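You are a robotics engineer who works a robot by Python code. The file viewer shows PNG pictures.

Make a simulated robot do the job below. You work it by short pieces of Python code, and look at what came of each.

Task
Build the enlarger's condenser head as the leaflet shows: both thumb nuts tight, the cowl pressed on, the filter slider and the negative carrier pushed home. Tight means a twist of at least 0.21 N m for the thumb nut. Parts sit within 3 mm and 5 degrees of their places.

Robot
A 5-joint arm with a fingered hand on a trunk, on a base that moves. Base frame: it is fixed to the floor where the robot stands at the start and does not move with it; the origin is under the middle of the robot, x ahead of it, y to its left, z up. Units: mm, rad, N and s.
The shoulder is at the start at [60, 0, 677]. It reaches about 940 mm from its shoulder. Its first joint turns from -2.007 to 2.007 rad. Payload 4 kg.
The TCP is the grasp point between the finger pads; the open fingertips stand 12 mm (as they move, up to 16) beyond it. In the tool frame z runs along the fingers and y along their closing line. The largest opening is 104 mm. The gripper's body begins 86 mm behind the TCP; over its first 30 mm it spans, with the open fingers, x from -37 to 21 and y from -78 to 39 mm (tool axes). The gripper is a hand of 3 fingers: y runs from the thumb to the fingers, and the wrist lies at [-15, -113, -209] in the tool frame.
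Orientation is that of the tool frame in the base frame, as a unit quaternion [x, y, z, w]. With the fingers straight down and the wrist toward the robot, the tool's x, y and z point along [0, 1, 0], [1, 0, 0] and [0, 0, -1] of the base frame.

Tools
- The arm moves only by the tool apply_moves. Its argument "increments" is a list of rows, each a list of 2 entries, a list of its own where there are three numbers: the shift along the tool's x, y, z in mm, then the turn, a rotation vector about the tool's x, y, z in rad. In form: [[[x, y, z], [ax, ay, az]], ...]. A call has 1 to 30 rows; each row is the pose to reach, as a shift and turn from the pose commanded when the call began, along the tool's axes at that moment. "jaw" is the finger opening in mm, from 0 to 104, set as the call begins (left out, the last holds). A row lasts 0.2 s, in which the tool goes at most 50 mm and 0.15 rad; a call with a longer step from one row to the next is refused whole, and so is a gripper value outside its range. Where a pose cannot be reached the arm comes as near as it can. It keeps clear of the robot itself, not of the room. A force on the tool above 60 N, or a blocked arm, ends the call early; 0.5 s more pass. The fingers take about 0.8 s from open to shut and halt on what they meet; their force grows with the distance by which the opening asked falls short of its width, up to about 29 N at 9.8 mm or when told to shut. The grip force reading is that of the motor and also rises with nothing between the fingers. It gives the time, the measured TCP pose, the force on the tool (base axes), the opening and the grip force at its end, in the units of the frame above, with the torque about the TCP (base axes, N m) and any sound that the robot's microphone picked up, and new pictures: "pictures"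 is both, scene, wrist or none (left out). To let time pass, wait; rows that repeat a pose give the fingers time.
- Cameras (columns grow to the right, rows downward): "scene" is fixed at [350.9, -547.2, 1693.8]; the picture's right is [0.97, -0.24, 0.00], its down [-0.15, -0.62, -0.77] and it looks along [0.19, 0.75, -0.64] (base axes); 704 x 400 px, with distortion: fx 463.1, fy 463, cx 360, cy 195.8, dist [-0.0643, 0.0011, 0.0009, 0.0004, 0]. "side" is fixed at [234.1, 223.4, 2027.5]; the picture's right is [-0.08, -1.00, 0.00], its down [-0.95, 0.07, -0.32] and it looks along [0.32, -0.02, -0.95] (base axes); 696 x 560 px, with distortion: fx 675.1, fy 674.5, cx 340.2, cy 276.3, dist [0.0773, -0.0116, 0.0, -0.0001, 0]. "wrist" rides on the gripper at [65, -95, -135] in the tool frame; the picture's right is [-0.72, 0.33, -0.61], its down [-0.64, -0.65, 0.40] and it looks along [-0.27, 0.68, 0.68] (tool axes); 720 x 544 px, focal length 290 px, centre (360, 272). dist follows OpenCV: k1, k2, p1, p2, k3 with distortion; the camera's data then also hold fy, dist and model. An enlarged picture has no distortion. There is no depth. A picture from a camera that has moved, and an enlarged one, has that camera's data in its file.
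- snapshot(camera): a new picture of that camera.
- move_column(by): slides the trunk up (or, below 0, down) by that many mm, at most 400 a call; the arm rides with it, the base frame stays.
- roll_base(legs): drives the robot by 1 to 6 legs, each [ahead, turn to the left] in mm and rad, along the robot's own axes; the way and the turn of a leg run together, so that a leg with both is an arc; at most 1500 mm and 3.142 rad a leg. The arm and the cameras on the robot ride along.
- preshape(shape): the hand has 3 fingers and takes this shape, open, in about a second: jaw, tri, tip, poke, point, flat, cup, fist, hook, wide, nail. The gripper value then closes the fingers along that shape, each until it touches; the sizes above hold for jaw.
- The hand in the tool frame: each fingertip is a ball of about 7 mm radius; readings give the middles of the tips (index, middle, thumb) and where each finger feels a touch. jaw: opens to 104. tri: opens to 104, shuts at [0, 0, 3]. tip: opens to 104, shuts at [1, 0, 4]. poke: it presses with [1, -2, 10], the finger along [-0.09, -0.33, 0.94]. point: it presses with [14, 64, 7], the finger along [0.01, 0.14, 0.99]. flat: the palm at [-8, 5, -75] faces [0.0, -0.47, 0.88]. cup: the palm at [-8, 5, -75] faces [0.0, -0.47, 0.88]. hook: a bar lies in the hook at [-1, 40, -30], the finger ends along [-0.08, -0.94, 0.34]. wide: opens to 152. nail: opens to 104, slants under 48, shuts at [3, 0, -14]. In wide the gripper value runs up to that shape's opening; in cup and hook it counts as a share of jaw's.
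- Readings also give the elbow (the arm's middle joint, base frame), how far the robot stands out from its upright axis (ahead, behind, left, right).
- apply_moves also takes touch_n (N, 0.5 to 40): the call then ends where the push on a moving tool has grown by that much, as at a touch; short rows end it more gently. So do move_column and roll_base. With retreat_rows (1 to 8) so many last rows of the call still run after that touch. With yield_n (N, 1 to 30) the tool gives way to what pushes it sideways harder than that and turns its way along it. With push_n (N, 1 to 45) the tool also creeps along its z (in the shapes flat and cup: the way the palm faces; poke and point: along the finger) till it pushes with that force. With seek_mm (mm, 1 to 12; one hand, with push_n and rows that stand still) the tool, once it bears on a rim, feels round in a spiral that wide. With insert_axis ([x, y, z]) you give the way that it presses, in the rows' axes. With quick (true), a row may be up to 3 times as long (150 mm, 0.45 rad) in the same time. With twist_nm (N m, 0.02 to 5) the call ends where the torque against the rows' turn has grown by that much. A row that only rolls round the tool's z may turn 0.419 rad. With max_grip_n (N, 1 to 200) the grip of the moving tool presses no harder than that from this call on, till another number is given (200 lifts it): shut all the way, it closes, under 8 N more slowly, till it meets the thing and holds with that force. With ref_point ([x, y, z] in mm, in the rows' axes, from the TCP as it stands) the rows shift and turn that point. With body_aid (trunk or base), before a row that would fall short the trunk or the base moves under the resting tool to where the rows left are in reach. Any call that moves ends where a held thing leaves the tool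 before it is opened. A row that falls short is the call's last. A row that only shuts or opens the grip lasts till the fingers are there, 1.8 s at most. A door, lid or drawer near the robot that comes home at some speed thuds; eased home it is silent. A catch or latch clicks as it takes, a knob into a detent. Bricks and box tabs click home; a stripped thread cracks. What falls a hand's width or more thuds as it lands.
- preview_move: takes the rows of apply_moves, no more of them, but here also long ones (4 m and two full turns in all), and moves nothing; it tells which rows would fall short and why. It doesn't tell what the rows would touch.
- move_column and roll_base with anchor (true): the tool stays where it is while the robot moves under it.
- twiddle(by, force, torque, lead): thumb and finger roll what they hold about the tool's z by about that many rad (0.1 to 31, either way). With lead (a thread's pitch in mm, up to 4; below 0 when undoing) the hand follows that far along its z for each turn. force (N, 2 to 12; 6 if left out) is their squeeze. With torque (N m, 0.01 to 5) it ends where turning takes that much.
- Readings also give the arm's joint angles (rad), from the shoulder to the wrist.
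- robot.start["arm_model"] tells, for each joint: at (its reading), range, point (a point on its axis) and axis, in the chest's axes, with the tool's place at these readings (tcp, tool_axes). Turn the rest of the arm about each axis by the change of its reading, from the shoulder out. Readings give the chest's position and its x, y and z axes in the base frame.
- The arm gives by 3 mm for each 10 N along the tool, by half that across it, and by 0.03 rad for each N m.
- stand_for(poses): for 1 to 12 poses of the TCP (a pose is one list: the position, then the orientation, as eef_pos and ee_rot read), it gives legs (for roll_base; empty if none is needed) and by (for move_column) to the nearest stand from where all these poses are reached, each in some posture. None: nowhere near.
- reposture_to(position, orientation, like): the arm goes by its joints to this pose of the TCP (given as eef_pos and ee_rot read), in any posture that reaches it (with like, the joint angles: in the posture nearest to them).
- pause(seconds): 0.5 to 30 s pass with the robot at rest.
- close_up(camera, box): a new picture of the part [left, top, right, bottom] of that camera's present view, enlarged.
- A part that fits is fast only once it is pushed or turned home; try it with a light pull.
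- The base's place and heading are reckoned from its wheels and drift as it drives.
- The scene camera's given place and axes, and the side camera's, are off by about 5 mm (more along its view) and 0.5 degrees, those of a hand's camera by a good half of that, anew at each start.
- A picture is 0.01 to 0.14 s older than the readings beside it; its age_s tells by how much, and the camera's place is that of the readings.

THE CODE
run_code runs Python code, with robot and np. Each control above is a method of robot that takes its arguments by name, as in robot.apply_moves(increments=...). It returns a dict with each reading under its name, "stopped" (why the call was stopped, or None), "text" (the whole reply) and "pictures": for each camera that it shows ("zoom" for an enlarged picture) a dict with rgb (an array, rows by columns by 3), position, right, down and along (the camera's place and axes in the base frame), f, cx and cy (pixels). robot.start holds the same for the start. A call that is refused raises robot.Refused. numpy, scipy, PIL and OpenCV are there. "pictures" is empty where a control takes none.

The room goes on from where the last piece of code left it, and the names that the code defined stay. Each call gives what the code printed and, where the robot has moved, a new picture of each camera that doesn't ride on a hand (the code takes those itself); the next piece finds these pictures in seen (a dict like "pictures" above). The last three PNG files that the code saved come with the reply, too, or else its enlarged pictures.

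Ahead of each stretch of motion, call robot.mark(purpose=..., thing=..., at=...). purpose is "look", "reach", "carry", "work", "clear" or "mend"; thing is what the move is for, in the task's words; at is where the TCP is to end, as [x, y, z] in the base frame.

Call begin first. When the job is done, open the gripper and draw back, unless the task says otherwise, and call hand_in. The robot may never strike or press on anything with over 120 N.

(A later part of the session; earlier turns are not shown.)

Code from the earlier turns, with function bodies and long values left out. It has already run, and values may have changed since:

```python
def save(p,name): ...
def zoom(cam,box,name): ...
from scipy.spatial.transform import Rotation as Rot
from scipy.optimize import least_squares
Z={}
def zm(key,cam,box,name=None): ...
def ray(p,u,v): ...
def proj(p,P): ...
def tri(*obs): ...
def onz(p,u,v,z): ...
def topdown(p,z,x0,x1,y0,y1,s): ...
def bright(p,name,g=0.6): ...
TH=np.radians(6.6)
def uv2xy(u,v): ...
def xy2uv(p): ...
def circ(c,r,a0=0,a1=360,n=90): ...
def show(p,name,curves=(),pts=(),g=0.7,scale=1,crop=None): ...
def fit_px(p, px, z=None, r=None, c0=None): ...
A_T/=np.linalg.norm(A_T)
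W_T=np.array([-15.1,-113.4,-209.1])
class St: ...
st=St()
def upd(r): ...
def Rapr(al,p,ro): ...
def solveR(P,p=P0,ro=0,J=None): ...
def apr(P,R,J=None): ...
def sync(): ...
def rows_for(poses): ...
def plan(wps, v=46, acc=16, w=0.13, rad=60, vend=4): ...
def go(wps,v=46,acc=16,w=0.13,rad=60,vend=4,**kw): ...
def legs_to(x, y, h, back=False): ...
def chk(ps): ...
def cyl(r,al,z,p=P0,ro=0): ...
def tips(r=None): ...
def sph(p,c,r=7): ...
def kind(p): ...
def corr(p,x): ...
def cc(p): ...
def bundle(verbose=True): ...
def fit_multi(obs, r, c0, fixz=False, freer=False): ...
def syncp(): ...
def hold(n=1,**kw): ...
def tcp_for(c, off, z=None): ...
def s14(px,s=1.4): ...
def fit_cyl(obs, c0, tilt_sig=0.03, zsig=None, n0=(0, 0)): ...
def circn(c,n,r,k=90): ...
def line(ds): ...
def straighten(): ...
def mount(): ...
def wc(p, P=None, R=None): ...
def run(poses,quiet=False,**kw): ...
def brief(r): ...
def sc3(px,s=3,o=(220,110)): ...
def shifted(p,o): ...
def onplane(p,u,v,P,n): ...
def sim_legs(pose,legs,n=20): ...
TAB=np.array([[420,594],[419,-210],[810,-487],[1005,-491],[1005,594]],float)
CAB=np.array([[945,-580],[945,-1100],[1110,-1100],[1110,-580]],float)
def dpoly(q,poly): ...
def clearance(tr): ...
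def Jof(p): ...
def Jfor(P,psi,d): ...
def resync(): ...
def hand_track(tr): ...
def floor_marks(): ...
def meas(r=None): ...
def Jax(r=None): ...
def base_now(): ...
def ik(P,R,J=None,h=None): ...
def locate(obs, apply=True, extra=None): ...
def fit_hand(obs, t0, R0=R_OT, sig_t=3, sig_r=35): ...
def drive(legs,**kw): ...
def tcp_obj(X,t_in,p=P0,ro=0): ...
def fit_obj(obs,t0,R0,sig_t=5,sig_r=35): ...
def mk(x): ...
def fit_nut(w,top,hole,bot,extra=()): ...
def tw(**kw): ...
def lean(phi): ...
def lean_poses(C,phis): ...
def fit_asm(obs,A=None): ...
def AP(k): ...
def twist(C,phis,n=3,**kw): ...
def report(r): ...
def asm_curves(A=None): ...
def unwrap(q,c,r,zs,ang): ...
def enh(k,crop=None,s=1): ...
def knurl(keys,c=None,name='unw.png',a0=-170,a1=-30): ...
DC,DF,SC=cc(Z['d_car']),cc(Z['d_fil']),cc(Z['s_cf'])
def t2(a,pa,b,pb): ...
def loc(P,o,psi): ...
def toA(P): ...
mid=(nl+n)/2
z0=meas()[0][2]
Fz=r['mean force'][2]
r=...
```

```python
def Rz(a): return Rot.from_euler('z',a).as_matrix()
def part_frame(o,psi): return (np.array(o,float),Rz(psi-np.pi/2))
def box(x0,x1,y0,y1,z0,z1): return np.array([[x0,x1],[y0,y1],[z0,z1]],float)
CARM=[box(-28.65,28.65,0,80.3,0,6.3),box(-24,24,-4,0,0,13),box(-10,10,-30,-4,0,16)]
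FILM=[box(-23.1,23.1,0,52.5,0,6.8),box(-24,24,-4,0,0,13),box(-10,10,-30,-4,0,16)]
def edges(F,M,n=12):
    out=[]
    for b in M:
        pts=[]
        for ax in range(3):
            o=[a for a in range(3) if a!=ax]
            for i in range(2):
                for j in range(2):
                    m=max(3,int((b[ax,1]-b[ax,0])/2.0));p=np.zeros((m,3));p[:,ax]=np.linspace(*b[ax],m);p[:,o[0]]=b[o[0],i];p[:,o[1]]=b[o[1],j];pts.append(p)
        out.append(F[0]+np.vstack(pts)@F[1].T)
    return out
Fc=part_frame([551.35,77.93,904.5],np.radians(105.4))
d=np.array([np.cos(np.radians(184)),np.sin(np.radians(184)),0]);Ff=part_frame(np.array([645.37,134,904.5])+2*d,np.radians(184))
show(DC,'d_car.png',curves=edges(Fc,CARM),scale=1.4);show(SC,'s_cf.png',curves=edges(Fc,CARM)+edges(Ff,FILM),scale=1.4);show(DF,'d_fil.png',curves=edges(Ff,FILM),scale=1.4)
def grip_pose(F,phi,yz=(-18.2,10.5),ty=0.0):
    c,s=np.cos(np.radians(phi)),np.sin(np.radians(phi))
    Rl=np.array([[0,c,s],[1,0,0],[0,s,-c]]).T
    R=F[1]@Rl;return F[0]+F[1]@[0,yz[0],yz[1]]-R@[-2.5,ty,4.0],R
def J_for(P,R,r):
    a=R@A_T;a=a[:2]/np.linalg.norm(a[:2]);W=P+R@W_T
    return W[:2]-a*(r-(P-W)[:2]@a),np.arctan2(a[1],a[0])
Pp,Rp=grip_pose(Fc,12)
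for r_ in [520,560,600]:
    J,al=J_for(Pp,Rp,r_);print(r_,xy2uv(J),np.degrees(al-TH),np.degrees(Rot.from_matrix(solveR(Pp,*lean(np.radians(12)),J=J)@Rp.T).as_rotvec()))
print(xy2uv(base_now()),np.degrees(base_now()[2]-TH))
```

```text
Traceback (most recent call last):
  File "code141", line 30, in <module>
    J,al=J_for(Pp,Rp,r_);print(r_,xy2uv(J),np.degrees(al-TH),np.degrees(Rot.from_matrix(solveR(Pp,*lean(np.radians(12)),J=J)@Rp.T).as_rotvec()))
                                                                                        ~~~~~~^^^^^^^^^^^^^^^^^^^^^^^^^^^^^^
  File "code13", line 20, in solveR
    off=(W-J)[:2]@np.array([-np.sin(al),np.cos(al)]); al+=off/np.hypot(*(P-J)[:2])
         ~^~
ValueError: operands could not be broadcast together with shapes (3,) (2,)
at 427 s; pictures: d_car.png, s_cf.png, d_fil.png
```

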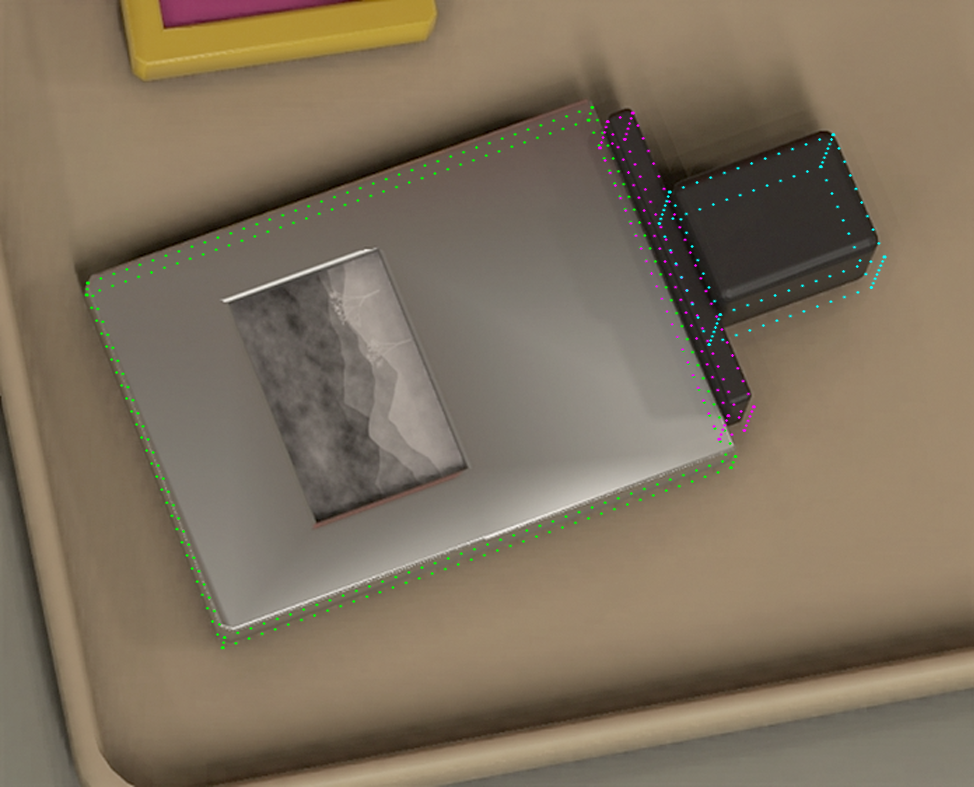

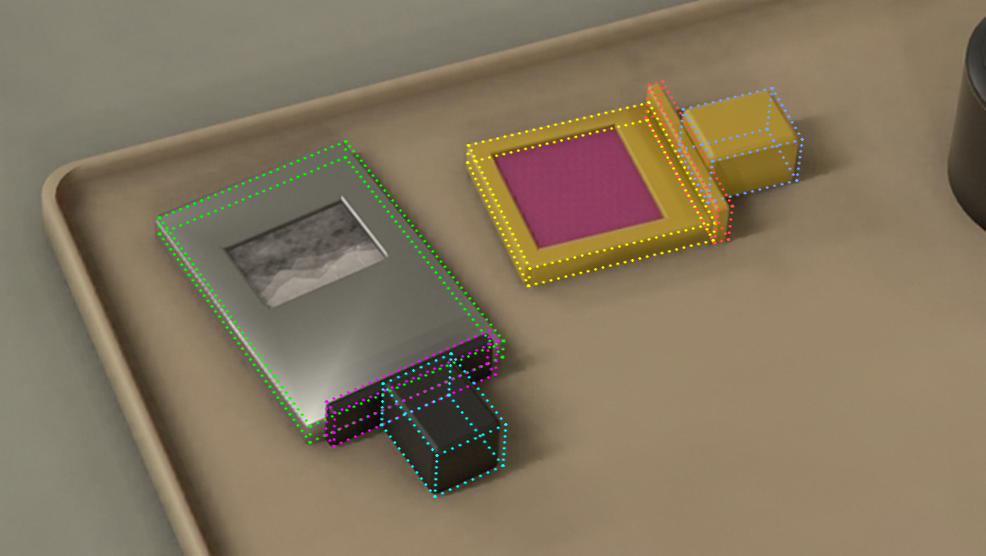

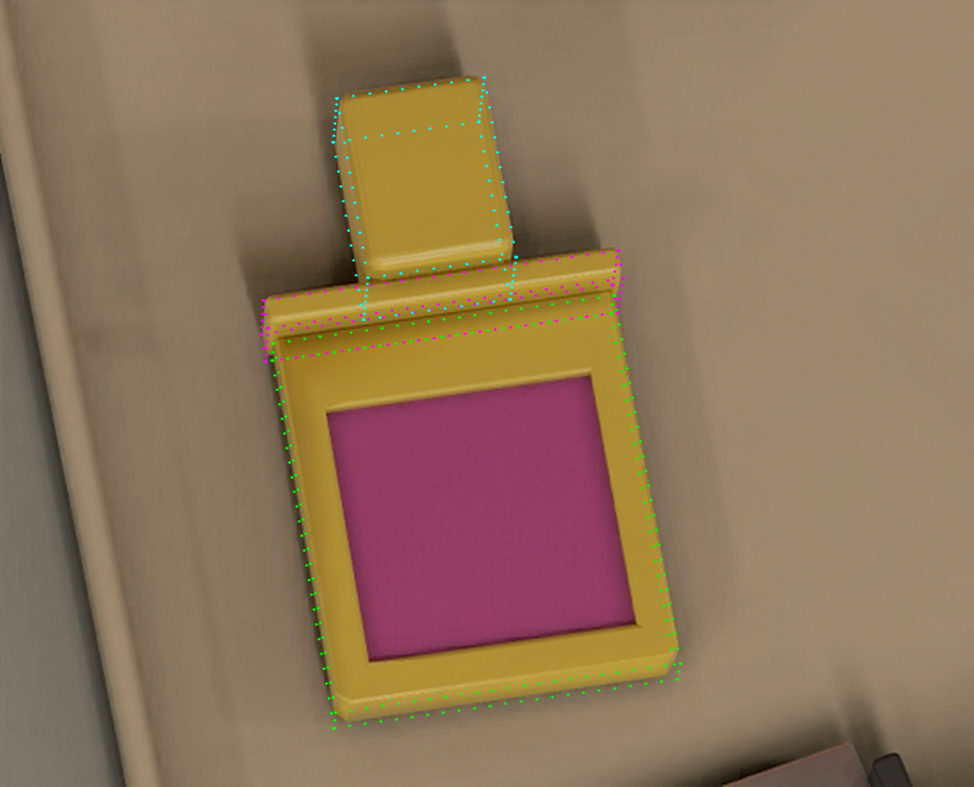

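```python
def J_for(P,R,r):
    a=R@A_T;a=a[:2]/np.linalg.norm(a[:2]);W=P+R@W_T
    return np.r_[W[:2]-a*(r-(P-W)[:2]@a),Jax()[2]],np.arctan2(a[1],a[0])
for r_ in [520,560,600]:
    J,al=J_for(Pp,Rp,r_);print(r_,xy2uv(J),np.degrees(al-TH),np.degrees(Rot.from_matrix(solveR(Pp,*lean(np.radians(12)),J=J)@Rp.T).as_rotvec()))
b0=base_now();print(xy2uv(b0),np.degrees(b0[2]-TH),st.r['joint angles'])
J,al=J_for(Pp,Rp,560)
hd=al-np.radians(92)
def f(x):
    tr=sim_legs(b0,[[x[0],x[1]],[x[0]*0.6,x[2]]]);e=tr[-1]
    return np.r_[Jof(e)-J[:2],(e[2]-hd)*500]
s=least_squares(f,[400,-0.1,0.4]);legs=[[s.x[0],s.x[1]],[s.x[0]*0.6,s.x[2]]];print(legs,s.fun)
tr=sim_legs(b0,legs);print(clearance(tr),xy2uv(tr[-1]),np.degrees(tr[-1][2]-TH));print(np.round(hand_track(tr)[::5].reshape(-1,6)))
```

```text
520 [  95.65 -239.42] 24.226768792772877 [-0.  0. -0.]
560 [  59.17 -255.84] 24.226768792772877 [-0.  0. -0.]
600 [  22.69 -272.25] 24.226768792772877 [-0.  0. -0.]
[ 47.91 461.74] -87.60158491771423 [-1.536, 0.11, 0.0, 1.679, 0.0, 0.705, -0.002]
[[np.float64(418.2275772517082), np.float64(-0.2469646708026797)], [np.float64(250.93654635102493), np.float64(0.5930347283007129)]] [0. 0. 0.]
(370.3791225443454, 744.3678499845702) [  36.48 -200.29] -67.77323120722706
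[[ 663.  393.  523.  394.  498.  474.]
 [ 659.  251.  519.  260.  499.  342.]
 [ 646.  109.  507.  127.  492.  209.]
 [ 624.  -32.  487.   -6.  477.   78.]
 [ 604. -138.  467. -109.  459.  -25.]
 [ 616. -111.  477. -103.  456.  -21.]
 [ 625.  -83.  485.  -95.  453.  -17.]
 [ 629.  -53.  493.  -86.  449.  -14.]]
at 427 s; pictures: none, as the robot has not moved
```

```python
robot.mark(purpose='reach',thing='negative carrier',at=Pp.tolist())
r=drive([[float(a),float(b)] for a,b in legs])
print(st.P,st.r['joint angles'])
Z['w72']=robot.snapshot(camera='wrist')['pictures']['wrist']
show(wc('w72'),'w72.png',curves=edges(Fc,CARM)+edges(Ff,FILM),scale=1.4)
```

```text
time_s 431.0 | eef_pos [566.0, 17.3, 1140.1] | ft_force [0.0, 0.7, 1.1] | torque [-0.03, 0.01, 0.02] | gripper_width 72.3 | grip_force 0.0 | fingertips [[6.0, 42.5, 5.0], [-10.8, 42.0, 4.0], [0.2, -43.3, 2.5]]
   > stops so far: 1
base uv [  31.49 -204.07] -68.33813051617247 meas-cmd [ 1.11  0.75 -0.3 ] [ 0.04 -0.16 -0.18]
[ 561.14    2.67 1140.4 ] [-1.538, 0.11, 0.0, 1.681, 0.0, 0.703, -0.002]
at 431 s; pictures: scene, side, w72.png
```

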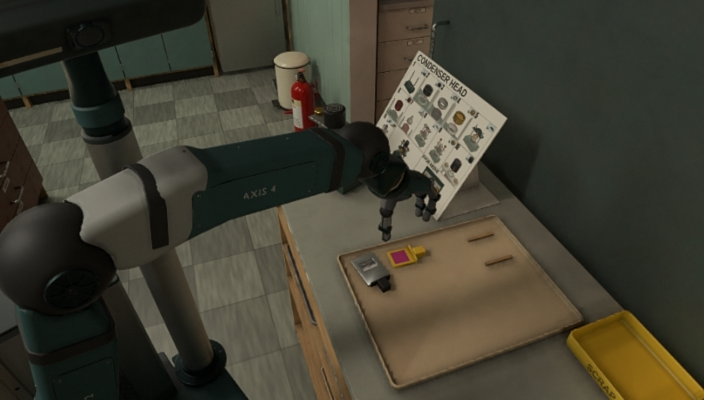

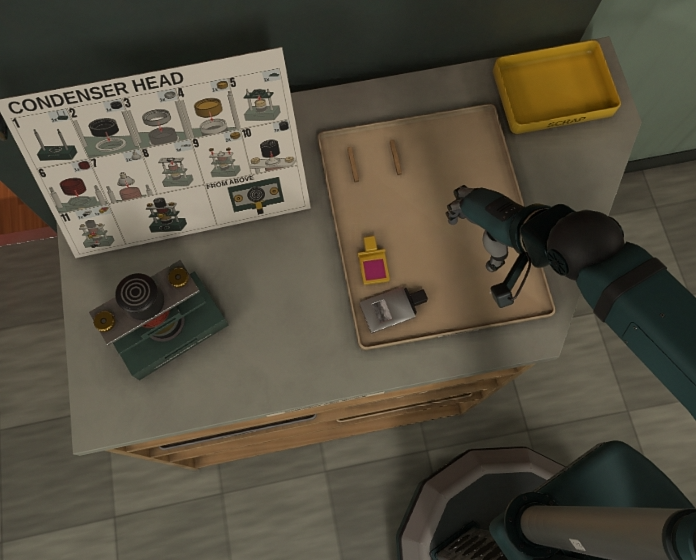

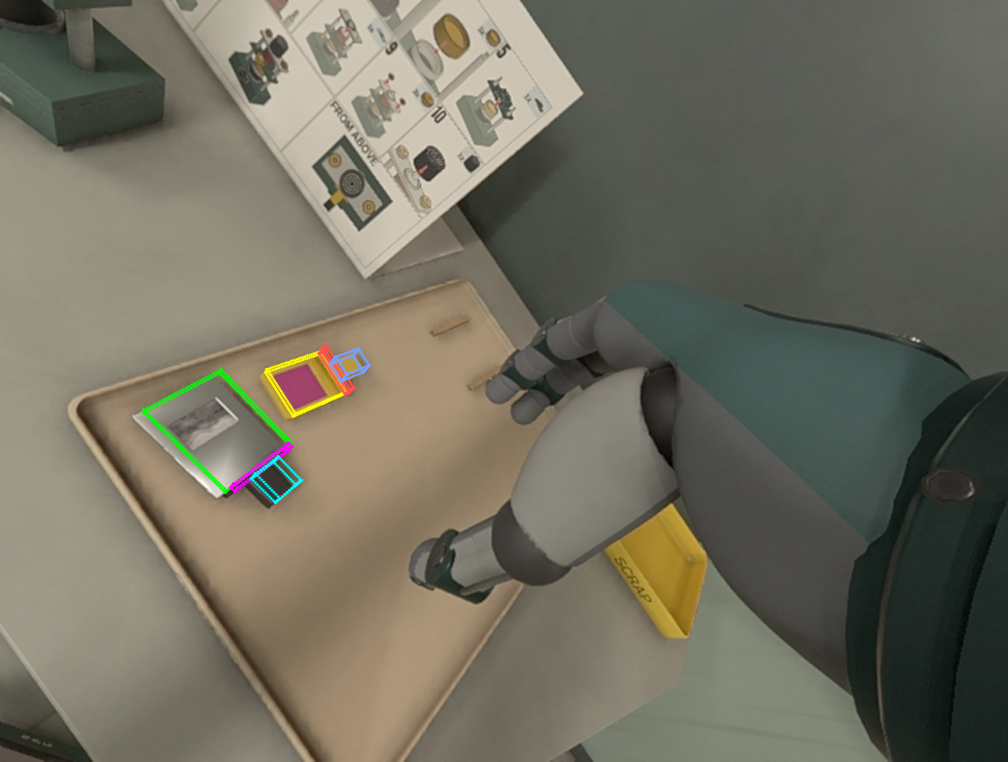

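```python
zm('w73','wrist',[85,232,275,375]);show(wc('w73'),'w73.png',scale=1.4)
zm('w73b','wrist',[0,0,160,121]);show(wc('w73b'),'w73b.png',pts=[AP('bFR'),AP('bBR'),AP('bFRb')],scale=1.4)
```

```text
at 431 s; pictures: w73.png, w73b.png
```

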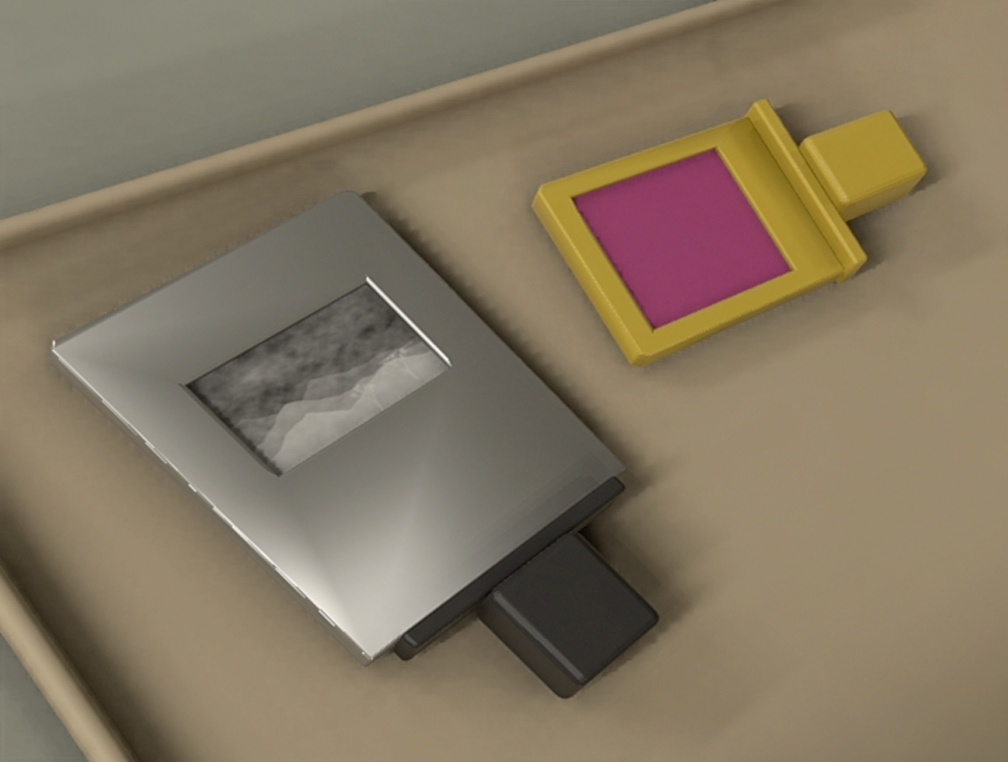

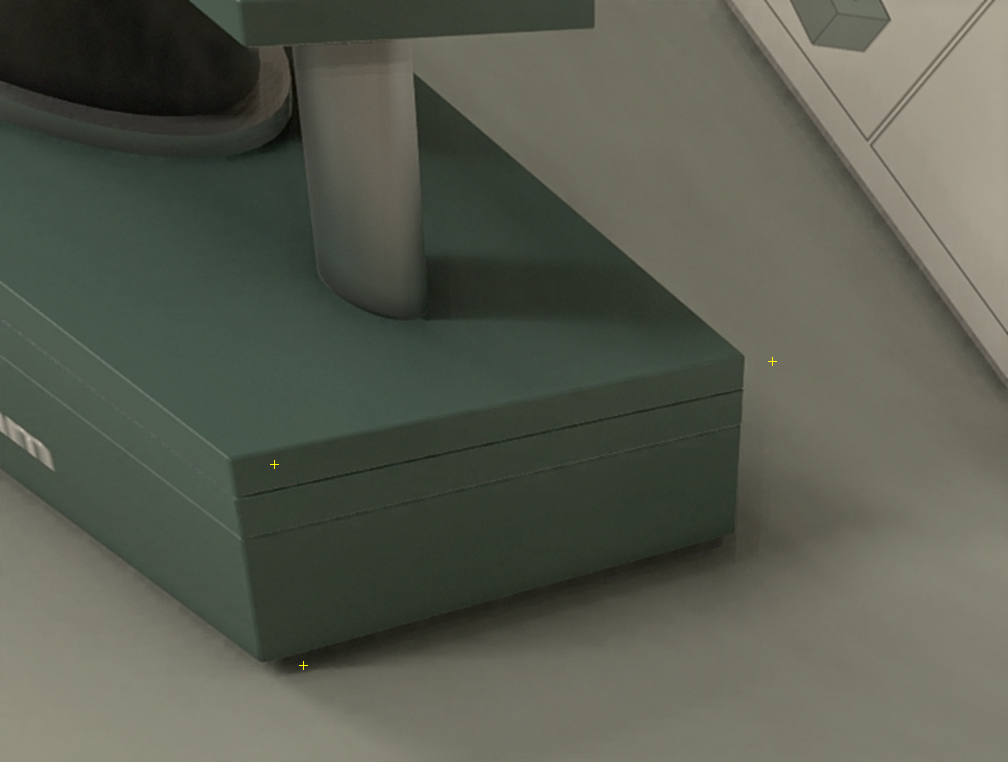

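```python
fw=[((327,411),(616,125),(716,147)),((591,375),(664,218),(795,269)),((637,625),(537,249),(653,330)),((369,662),(492,154),(571,196))]
cwin=[((221,300),(343,197),(368,278)),((378,248),(388,258),(452,365)),((468,467),(270,308),(277,477)),((312,528),(223,248),(180,384))]
obs=[];FW=[];CW=[]
for a,b,w in fw:
    X,e=t2(DF,a,SC,b);obs.append((Z['w73'],X,s14([w])[0]));FW.append(Ff[1].T@(X-Ff[0]));print(np.round(FW[-1],1),e)
for a,b,w in cwin:
    X,e=t2(DC,a,SC,b);obs.append((Z['w73'],X,s14([w])[0]));CW.append(Fc[1].T@(X-Fc[0]));print(np.round(CW[-1],1),e)
obs+=[(Z['w73b'],AP('bFR'),s14([(231,457)])[0]),(Z['w73b'],AP('bBR'),s14([(744,355)])[0])]
locate(obs)
show(wc('w73'),'w73.png',curves=edges(Fc,CARM)+edges(Ff,FILM),scale=1.4)
```

```text
[17.6 11.3  7.2] [0.5, 0.5]
[-18.1  11.8   7.6] [0.7, 0.7]
[-18.2  47.7   7.8] [0.9, 0.9]
[17.6 47.1  7.3] [0.6, 0.6]
[18.6 62.8  6.4] [0.8, 0.8]
[18.  38.2  6.7] [0.9, 0.9]
[-17.9  37.9   7.2] [0.9, 0.9]
[-18.4  62.5   6.4] [0.7, 0.7]
locate [ 8.23  4.15 -1.75 -3.25  0.04  5.2 ] res mm [ 0.5 -0.1 -0.4  0.2 -0.2 -0.   0.1  0.2 -0.  -0.3 -0.2  0.3  0.4 -0.3  0.  -0.2 -1.   0.2  0.4  0. ]
G yaw deg -0.5519850725076797 t [ 3.23 -5.02  0.  ] tool yaw 26.773861790017623 base uv [  40.15 -205.89]
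at 431 s; pictures: w73.png
```

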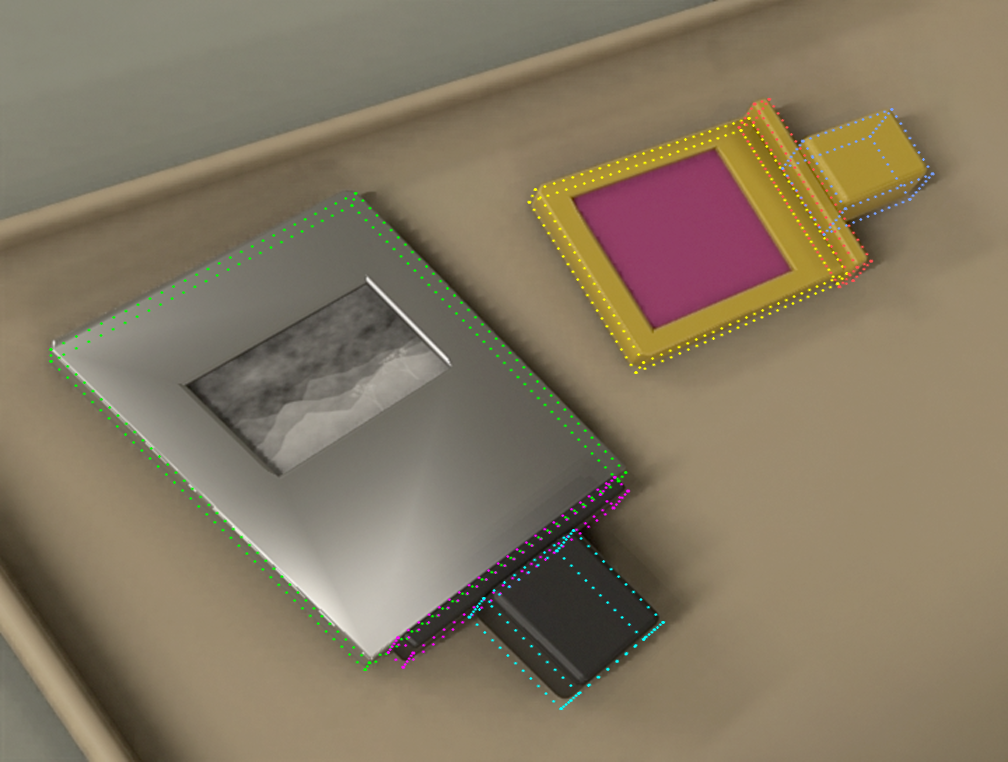

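```python
from scipy.optimize import brentq
Fc=(np.r_[Fc[0][:2],905.2],Fc[1]);Ff=(np.r_[Ff[0][:2],905.2],Ff[1])
CARM=[box(-28.65,28.65,0,80.3,0,6.0),box(-24,24,-4,0,0,12.5),box(-10,10,-30,-4,0,15.7)]
FILM=[box(-23.1,23.1,0,52.5,0,7.0),box(-24,24,-4,0,0,12.5),box(-10,10,-30,-4,0,15.7)]
def yawy(R): return np.arctan2(R[1,1],R[0,1])
def wrap(a): return (a+np.pi)%(2*np.pi)-np.pi
def fit_phi(F,J=None,**kw):
    def f(ph):
        P,R=grip_pose(F,ph,**kw);return wrap(yawy(solveR(P,*lean(np.radians(ph)),J=J))-yawy(R))
    return brentq(f,-35,40)
ph=fit_phi(Fc,yz=(-18.2,10.2));Pp,Rp=grip_pose(Fc,ph,yz=(-18.2,10.2));print(ph,Pp,ik(Pp,Rp))
pl=lean(np.radians(ph))
robot.mark(purpose='reach',thing='negative carrier',at=Pp.tolist())
ps=plan([list(Pp+[0,0,80])+list(pl),list(Pp+[0,0,24])+list(pl)],46,16,0.13,60,4);chk(ps)
r=run(ps,jaw=32,quiet=True);report(r)
zm('w74','wrist',[195,225,455,465]);W=wc('w74');show(W,'w74.png',curves=edges(Fc,CARM)+[sph(W,st.P+st.R@np.array(f),7) for f in st.r['fingertips']],scale=1.4)
zm('s74','scene',[345,235,435,310]);S=cc(Z['s74']);show(S,'s74.png',curves=edges(Fc,CARM)+[sph(S,st.P+st.R@np.array(f),7) for f in st.r['fingertips']],scale=1.4)
```

```text
12.526202963167757 [555.77  61.9  919.85] [-1.62  0.4   2.    0.07  0.35]
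n 8 qmin [-1.62  0.12  1.71  0.13  0.03] qmax [-1.54  0.35  1.98  0.67  0.35] True
stop None | F tool [ 0.4 -0.3  0.7] Fw [-0.4  0.4 -0.6] | tq [0.03, 0.01, 0.01] | w 31.1 g 0.0 | yaw 15.3 d [ 1.4 -2.1  0.3]
     tips [[5.7, 23.3, 4.2], [-10.3, 22.8, 2.7], [0.1, -24.2, 2.7]] touch None []
at 433 s; pictures: scene, side, w74.png, s74.png
```

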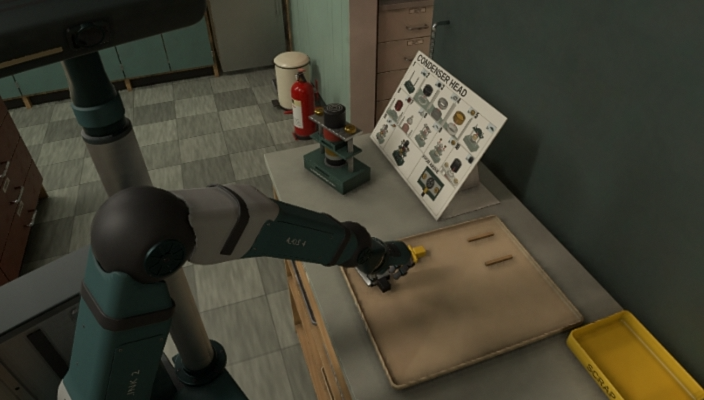

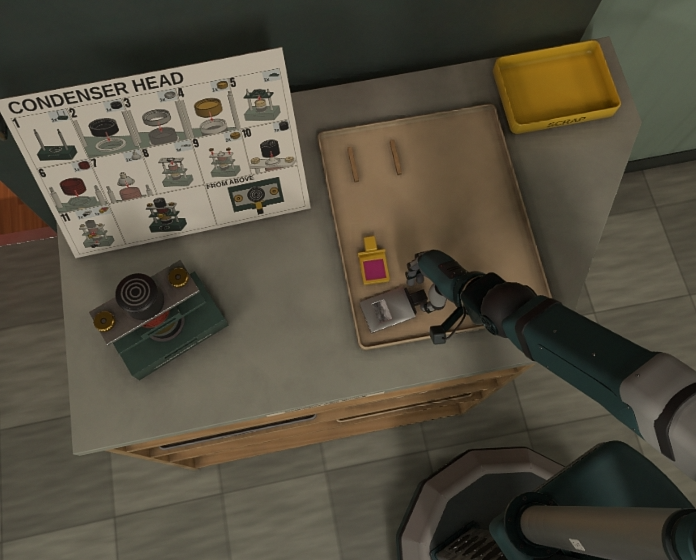

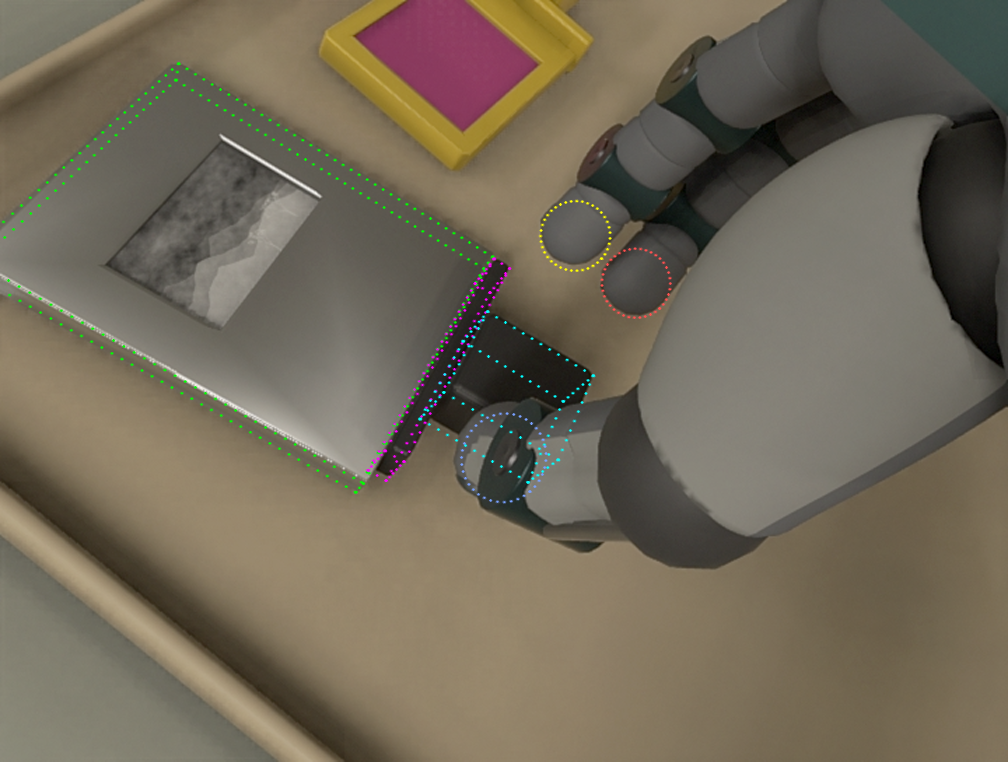

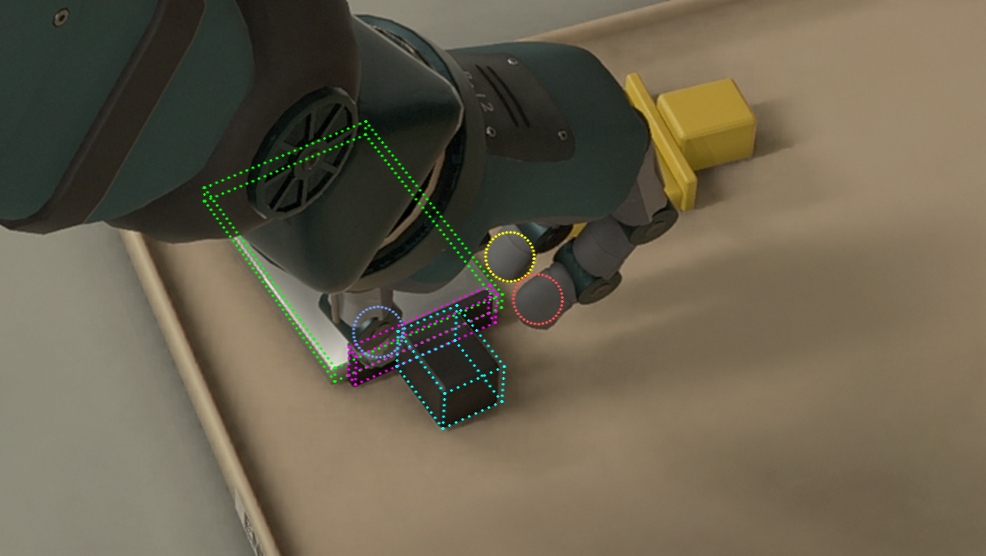

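```python
zt=Rp[:,2]
ps=[(Pp+[0,0,19]-zt*[1,1,0]*5,Rp)]+[(Pp-zt*h,Rp) for h in [12,6,2,0]]
ps=[(P,solveR(P,*pl)) for P,R in ps]
r=run(ps,touch_n=2.5,quiet=True);report(r)
zm('w75','wrist',[245,275,405,415]);W=wc('w75');show(W,'w75.png',curves=edges(Fc,CARM)+[sph(W,st.P+st.R@np.array(f),7) for f in st.r['fingertips']],scale=1.4)
zm('s75','scene',[360,260,410,305]);S=cc(Z['s75']);show(S,'s75.png',curves=edges(Fc,CARM)+[sph(S,st.P+st.R@np.array(f),7) for f in st.r['fingertips']],scale=1.4)
```

```text
stop None | F tool [0.5 0.9 1.1] Fw [ 0.7  1.  -1. ] | tq [-0.02, 0.01, -0.03] | w 31.4 g 0.1 | yaw 15.3 d [ 0.1 -2.1  2.1]
     tips [[5.7, 23.3, 4.2], [-10.3, 22.8, 2.7], [0.1, -24.2, 2.7]] touch [[12.3, 23.3, 6.2], None, None] []
at 435 s; pictures: scene, side, w75.png, s75.png
```

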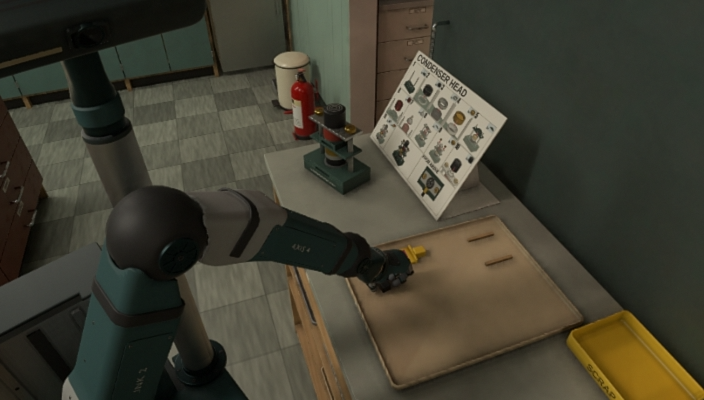

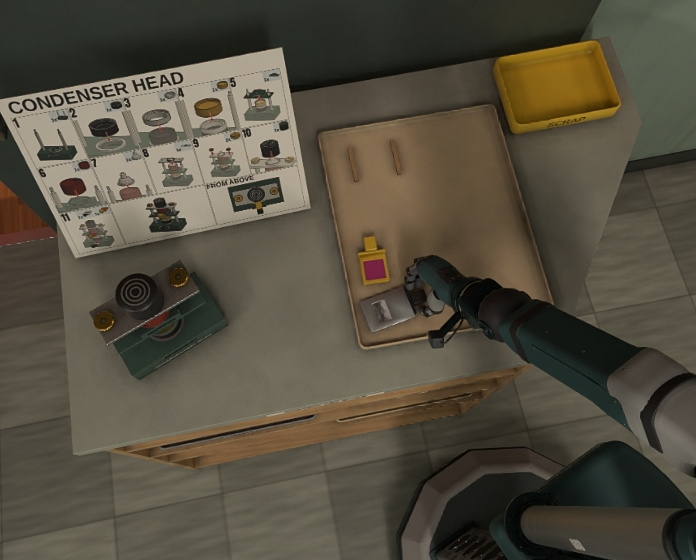

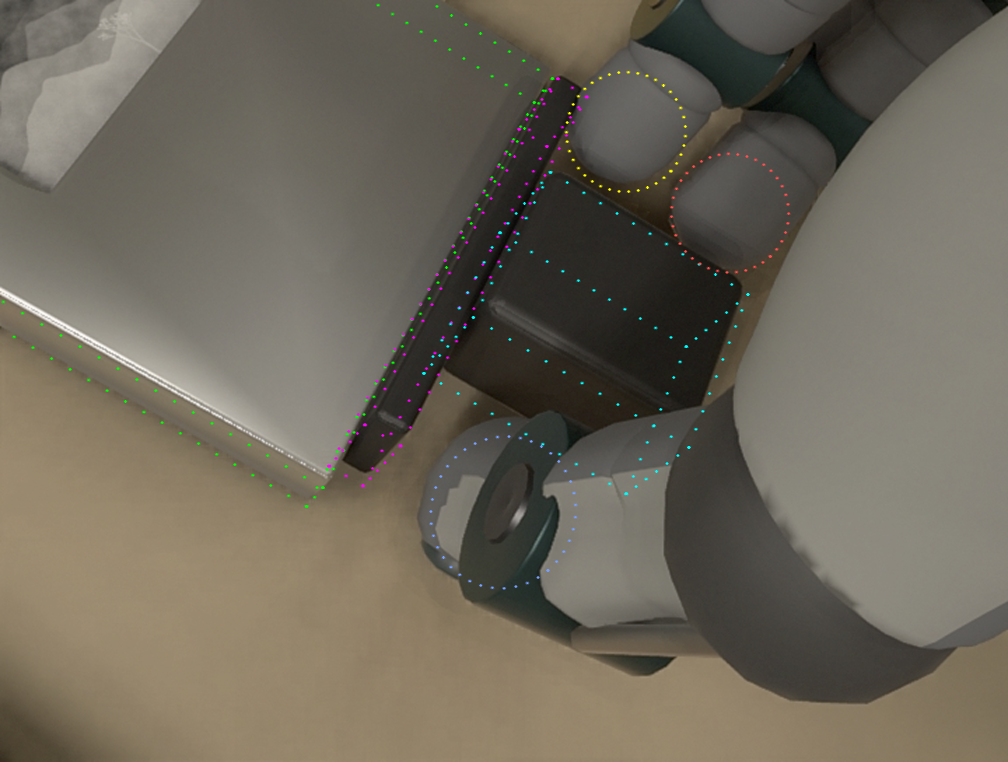

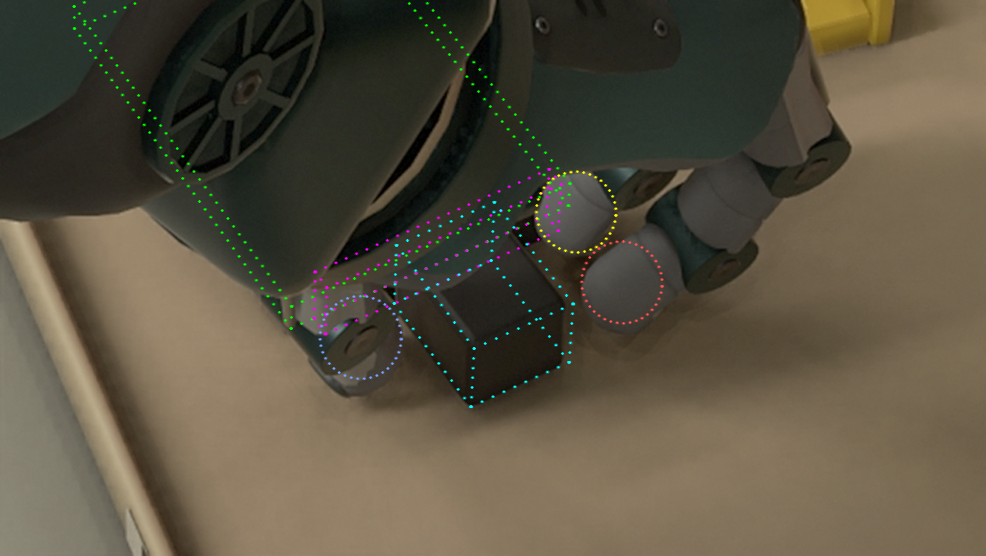

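```python
r=hold(4,jaw=0,max_grip_n=20,quiet=True);report(r)
zm('w76','wrist',[165,205,425,445]);W=wc('w76');show(W,'w76.png',curves=edges(Fc,CARM)+[sph(W,st.P+st.R@np.array(f),7) for f in st.r['fingertips']],scale=1.4)
P76,R76=st.P.copy(),st.R.copy()
```

```text
stop None | F tool [-0.1  0.  -0.2] Fw [ 0.1 -0.2  0.2] | tq [0.02, 0.02, 0.02] | w 13.9 g 19.9 | yaw 15.3 d [ 0.1 -1.9  1.8]
     tips [[4.8, 13.6, 3.3], [-11.1, 14.0, 3.7], [0.1, -14.9, 2.5]] touch [[6.0, 9.7, 3.8], [-10.4, 10.0, 4.0], [-0.1, -10.1, 3.1]] []
at 436 s; pictures: scene, side, w76.png
```

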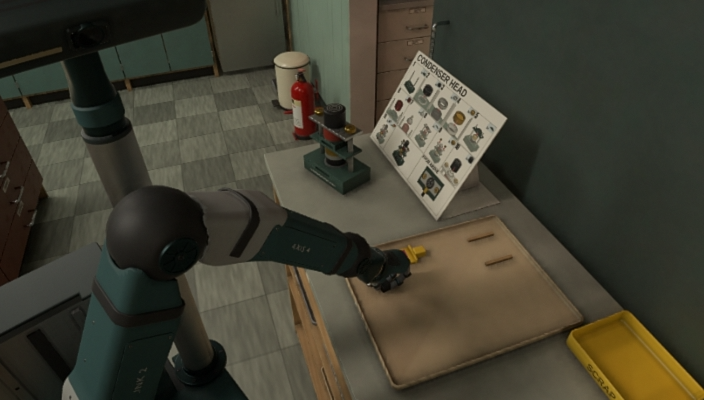

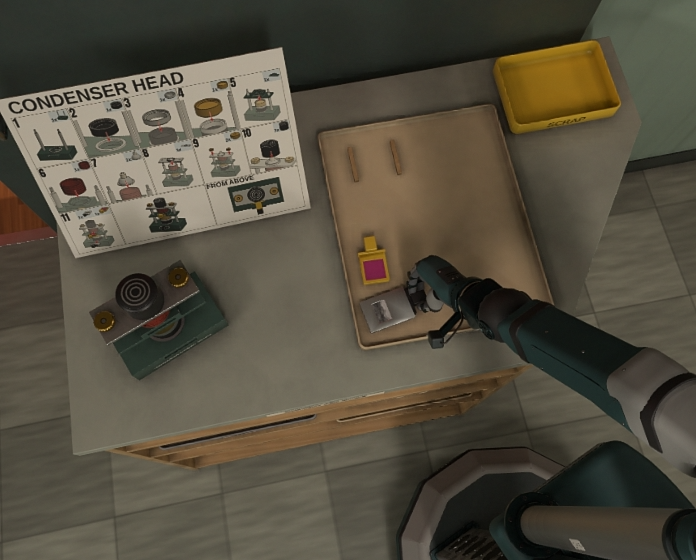

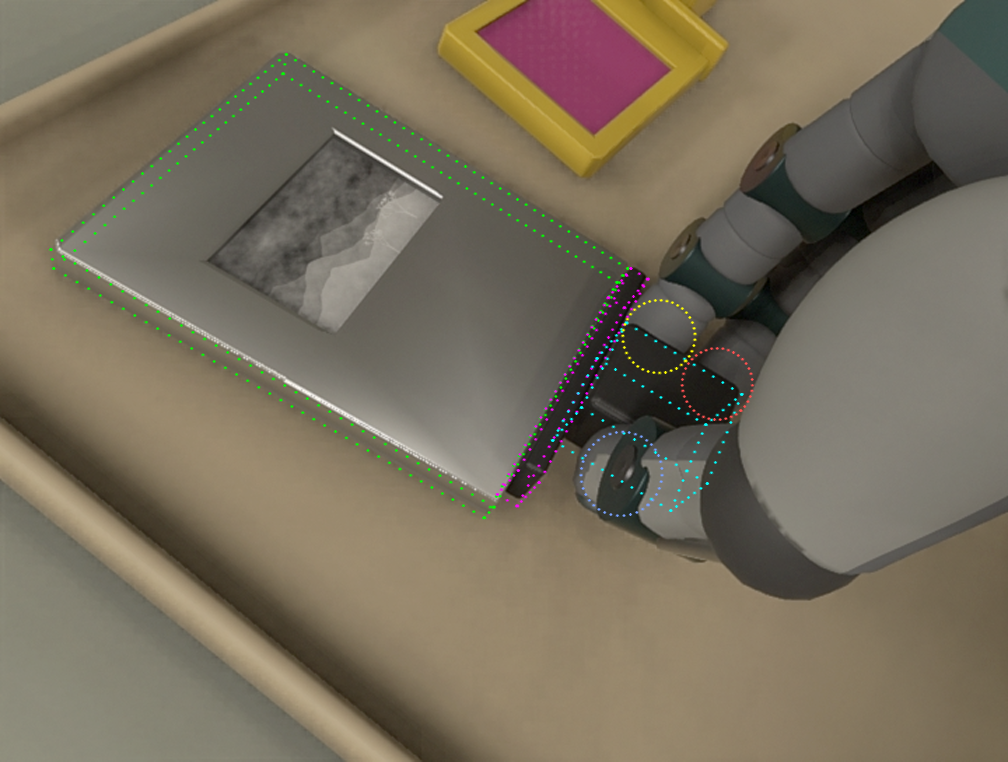

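```python
psiA=np.arctan2(st.A[1][1,1],st.A[1][0,1])
def F_car(s,dz=0): return (AP([0,-49.7-s,931.4+dz]),st.A[1])
def in_hand(F,P,R): return (R.T@(F[0]-P),R.T@F[1])
def in_world(H,P=None,R=None):
    P=st.P if P is None else P;R=st.R if R is None else R
    return (P+R@H[0],R@H[1])
Hc=in_hand(Fc,P76,R76)
b0=base_now()
def corners(F,M): return np.array([F[0]+F[1]@[b[0,i],b[1,j],b[2,0]] for b in M for i in range(2) for j in range(2)])
def rel_pose(P,R,b_from,b_to):
    M=Rz(b_to[2]-b_from[2]);return M@(P-[b_from[0],b_from[1],0])+[b_to[0],b_to[1],0],M@R
def asm_dist(P):
    a=toA(P);return np.hypot(max(abs(a[0])-85,0),max(abs(a[1])-50,0))
for rq in [600,640,680]:
  for ph_q in [14]:
    Pq,Rq=grip_pose(F_car(75),ph_q,yz=(-18.2,10.2));J,al=J_for(Pq,Rq,rq)
    s=least_squares(lambda x:Jof(sim_legs(b0,[x])[-1])-J[:2],[-1100,-0.5]);tr=sim_legs(b0,[s.x],40);bq=tr[-1]
    Ph,_=grip_pose(F_car(150,45),ph_q,yz=(-18.2,10.2));Rh=solveR(Ph,*lean(np.radians(ph)),J=J)
    ds=[min(asm_dist(c) for c in corners(in_world(Hc,*rel_pose(Ph,Rh,bq,b)),CARM)) for b in tr]
    print(rq,'J',xy2uv(J),'leg',s.x,'heading',np.degrees(bq[2]-TH),'j1',np.degrees(al-bq[2]),'clear',clearance(tr),'part-asm',np.round(min(ds)),np.argmin(ds),'start uv',xy2uv(rel_pose(Ph,Rh,bq,b0)[0]))
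print(TAB,CAB)
```

```text
600 J [ 54.54 810.45] leg [-1103.66    -0.85] heading -116.61362038524518 j1 66.47382801097423 clear (389.5070238478288, 758.5469758928413) part-asm 67.0 39 start uv [ 638.07 -319.24]
640 J [ 28.9  841.15] leg [-1131.71    -0.8 ] heading -113.51409352311099 j1 63.37430114884003 clear (389.7830644659212, 759.0874061508828) part-asm 67.0 39 start uv [ 673.98 -353.42]
680 J [  3.27 871.86] leg [-1160.61    -0.75] heading -110.59887438476146 j1 60.45908201049051 clear (390.06669788194387, 759.642800553617) part-asm 68.0 39 start uv [ 708.18 -389.57]
[[ 420.  594.]
 [ 419. -210.]
 [ 810. -487.]
 [1005. -491.]
 [1005.  594.]] [[  945.  -580.]
 [  945. -1100.]
 [ 1110. -1100.]
 [ 1110.  -580.]]
at 436 s; pictures: none, as the robot has not moved
```

```python
Pq,Rq=grip_pose(F_car(75),14,yz=(-18.2,10.2));J,al=J_for(Pq,Rq,600)
s=least_squares(lambda x:Jof(sim_legs(b0,[x])[-1])-J[:2],[-1100,-0.5]);bq=sim_legs(b0,[s.x],40)[-1]
Ph,_=grip_pose(F_car(150,45),14,yz=(-18.2,10.2));Rh=solveR(Ph,*pl,J=J)
Pt,Rt=rel_pose(Ph,Rh,bq,b0);print(Pt)
robot.mark(purpose='carry',thing='negative carrier',at=Ph.tolist())
Jn=Jax();a0=np.degrees(np.arctan2(*(st.P-Jn)[1::-1]));a1=np.degrees(np.arctan2(*(Pt-Jn)[1::-1]));print(a0,a1)
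ps=plan([list(st.P+[0,0,55])+list(pl),cyl(575,(a0+a1)/2,990,*pl),list(Pt)+list(pl)],36,9,0.13,40,4);chk(ps)
r=run(ps,quiet=True);report(r)
zm('w77','wrist',[165,205,425,445]);W=wc('w77');show(W,'w77.png',curves=edges(in_world(Hc),CARM),scale=1.4)
```

```text
[ 670.53 -243.79  991.09]
34.13009651429277 0.8638752964181127
n 15 qmin [-1.62  0.29  1.87  0.09  0.35] qmax [-1.04  0.39  1.99  0.27  0.35] True
stop None | F tool [-0.6 -0.2  0.6] Fw [-0.3 -0.4 -0.7] | tq [-0.02, 0.03, 0.0] | w 13.5 g 20.1 | yaw -17.8 d [ 0.7 -1.5  0.8]
     tips [[4.8, 13.6, 3.3], [-11.2, 14.3, 4.1], [0.1, -14.9, 2.5]] touch [[4.9, 9.4, 3.6], [-12.0, 9.9, 3.8], [0.1, -10.6, 2.9]] []
at 440 s; pictures: scene, side, w77.png
```

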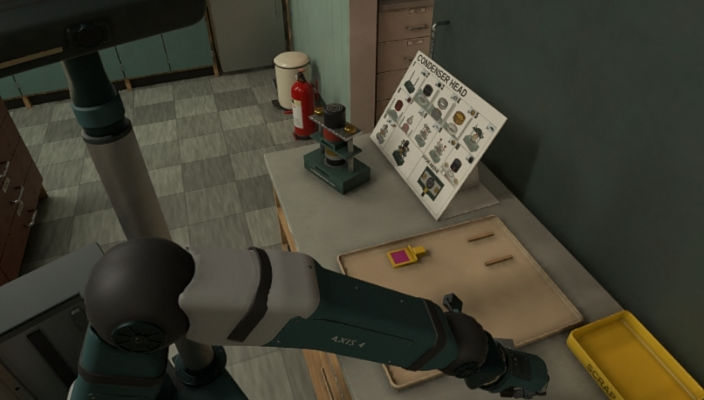

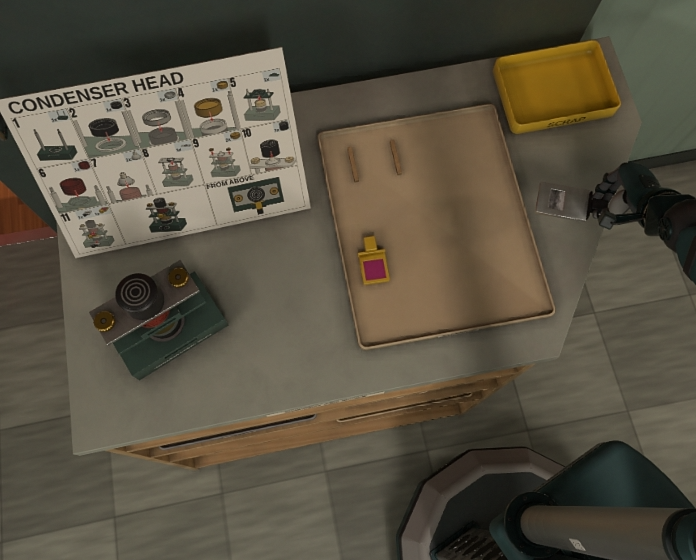

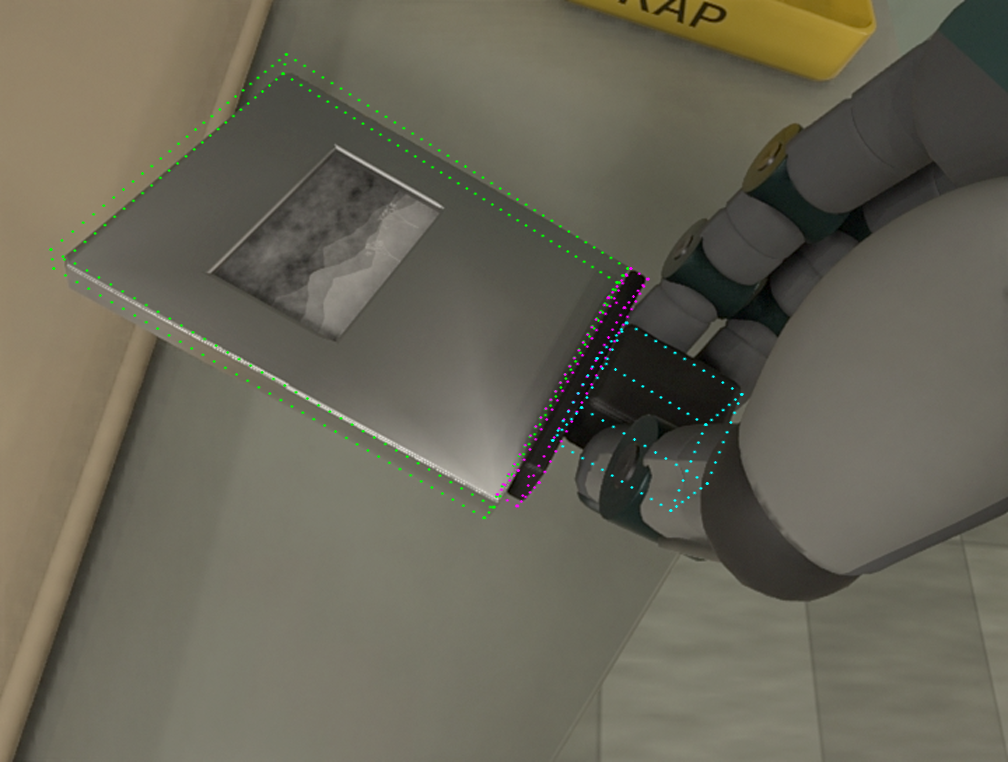

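```python
def fit_part(obs,F,prior=(3,3,3,40,100,60),pivot=(0,-18,10),verbose=True):
    pv=np.array(pivot,float)
    def pose(x):
        R=F[1]@Rot.from_rotvec(x[3:]*1e-3).as_matrix();return F[0]+F[1]@(pv+x[:3])-R@pv,R
    def f(x):
        t,R=pose(x);out=[]
        for q,X,uv in obs:
            Y=t+R@np.array(X,float);out+=list((proj(q,Y)[0]-uv)*np.linalg.norm(Y-q['position'])/q['f']/0.3)
        return out+list(x/np.array(prior))
    s=least_squares(f,np.zeros(6),loss='soft_l1')
    if verbose: print('shift',np.round(s.x[:3],1),'rot deg (pitch,roll,yaw)',np.round(np.degrees(s.x[3:]*1e-3),2),'res',np.round(s.fun[:-6]*0.3,1))
    return pose(s.x)
CF={'tipL':[-28.0,80.0,6.0],'tipR':[28.0,80.0,6.0],'rootL':[-28.4,0,6.0],'w1':[18.2,62.6,6.0],'w2':[18.2,38,6.0],'w3':[-18.2,38,6.0],'w4':[-18.2,62.6,6.0]}
px76={'tipL':(58,245),'tipR':(287,54),'rootL':(497,498),'w1':(333,129),'w2':(442,198),'w3':(334,332),'w4':(207,262)}
px77={'tipL':(66,263),'tipR':(288,71),'rootL':(497,500),'w1':(336,146),'w2':(444,209),'w3':(335,341),'w4':(208,272)}
W76=wc('w76',P76,R76)
F76=fit_part([(W76,CF[k],s14([v])[0]) for k,v in px76.items()],Fc,prior=(2,2,1,3,3,30))
CF2={k:F76[1].T@(onz(W76,*s14([v])[0],(F76[0]+F76[1]@CF[k])[2])-F76[0]) for k,v in px76.items()};print({k:np.round(v,1) for k,v in CF2.items()})
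Hc0=in_hand(F76,P76,R76)
F77=fit_part([(wc('w77'),CF2[k],s14([v])[0]) for k,v in px77.items()],in_world(Hc0),prior=(0.7,0.7,0.7,100,30,30))
Hc=in_hand(F77,st.P,st.R)
```

```text
shift [ 1.6  0.3 -0.2] rot deg (pitch,roll,yaw) [-0.02 -0.01  0.45] res [ 0.3 -0.1 -0.3 -0.1  0.1 -0.   0.1  0.3  0.4 -0.  -0.1  0.7 -0.8 -0.5]
{'tipL': array([-28.2,  80.1,   6. ]), 'tipR': array([28.1, 79.8,  6. ]), 'rootL': array([-28.5,   0.1,   6. ]), 'w1': array([18.4, 62.8,  6. ]), 'w2': array([17.9, 38.3,  6. ]), 'w3': array([-17.6,  38.3,   6. ]), 'w4': array([-18.2,  61.8,   6. ])}
shift [-0.1 -0.3 -0. ] rot deg (pitch,roll,yaw) [-3.17 -0.05 -0.32] res [-0.1 -0.2  0.3  0.3  0.1  0.2 -0.4 -0.5 -0.4 -0.3 -0.  -0.1  0.4  0.6]
at 440 s; pictures: none, as the robot has not moved
```

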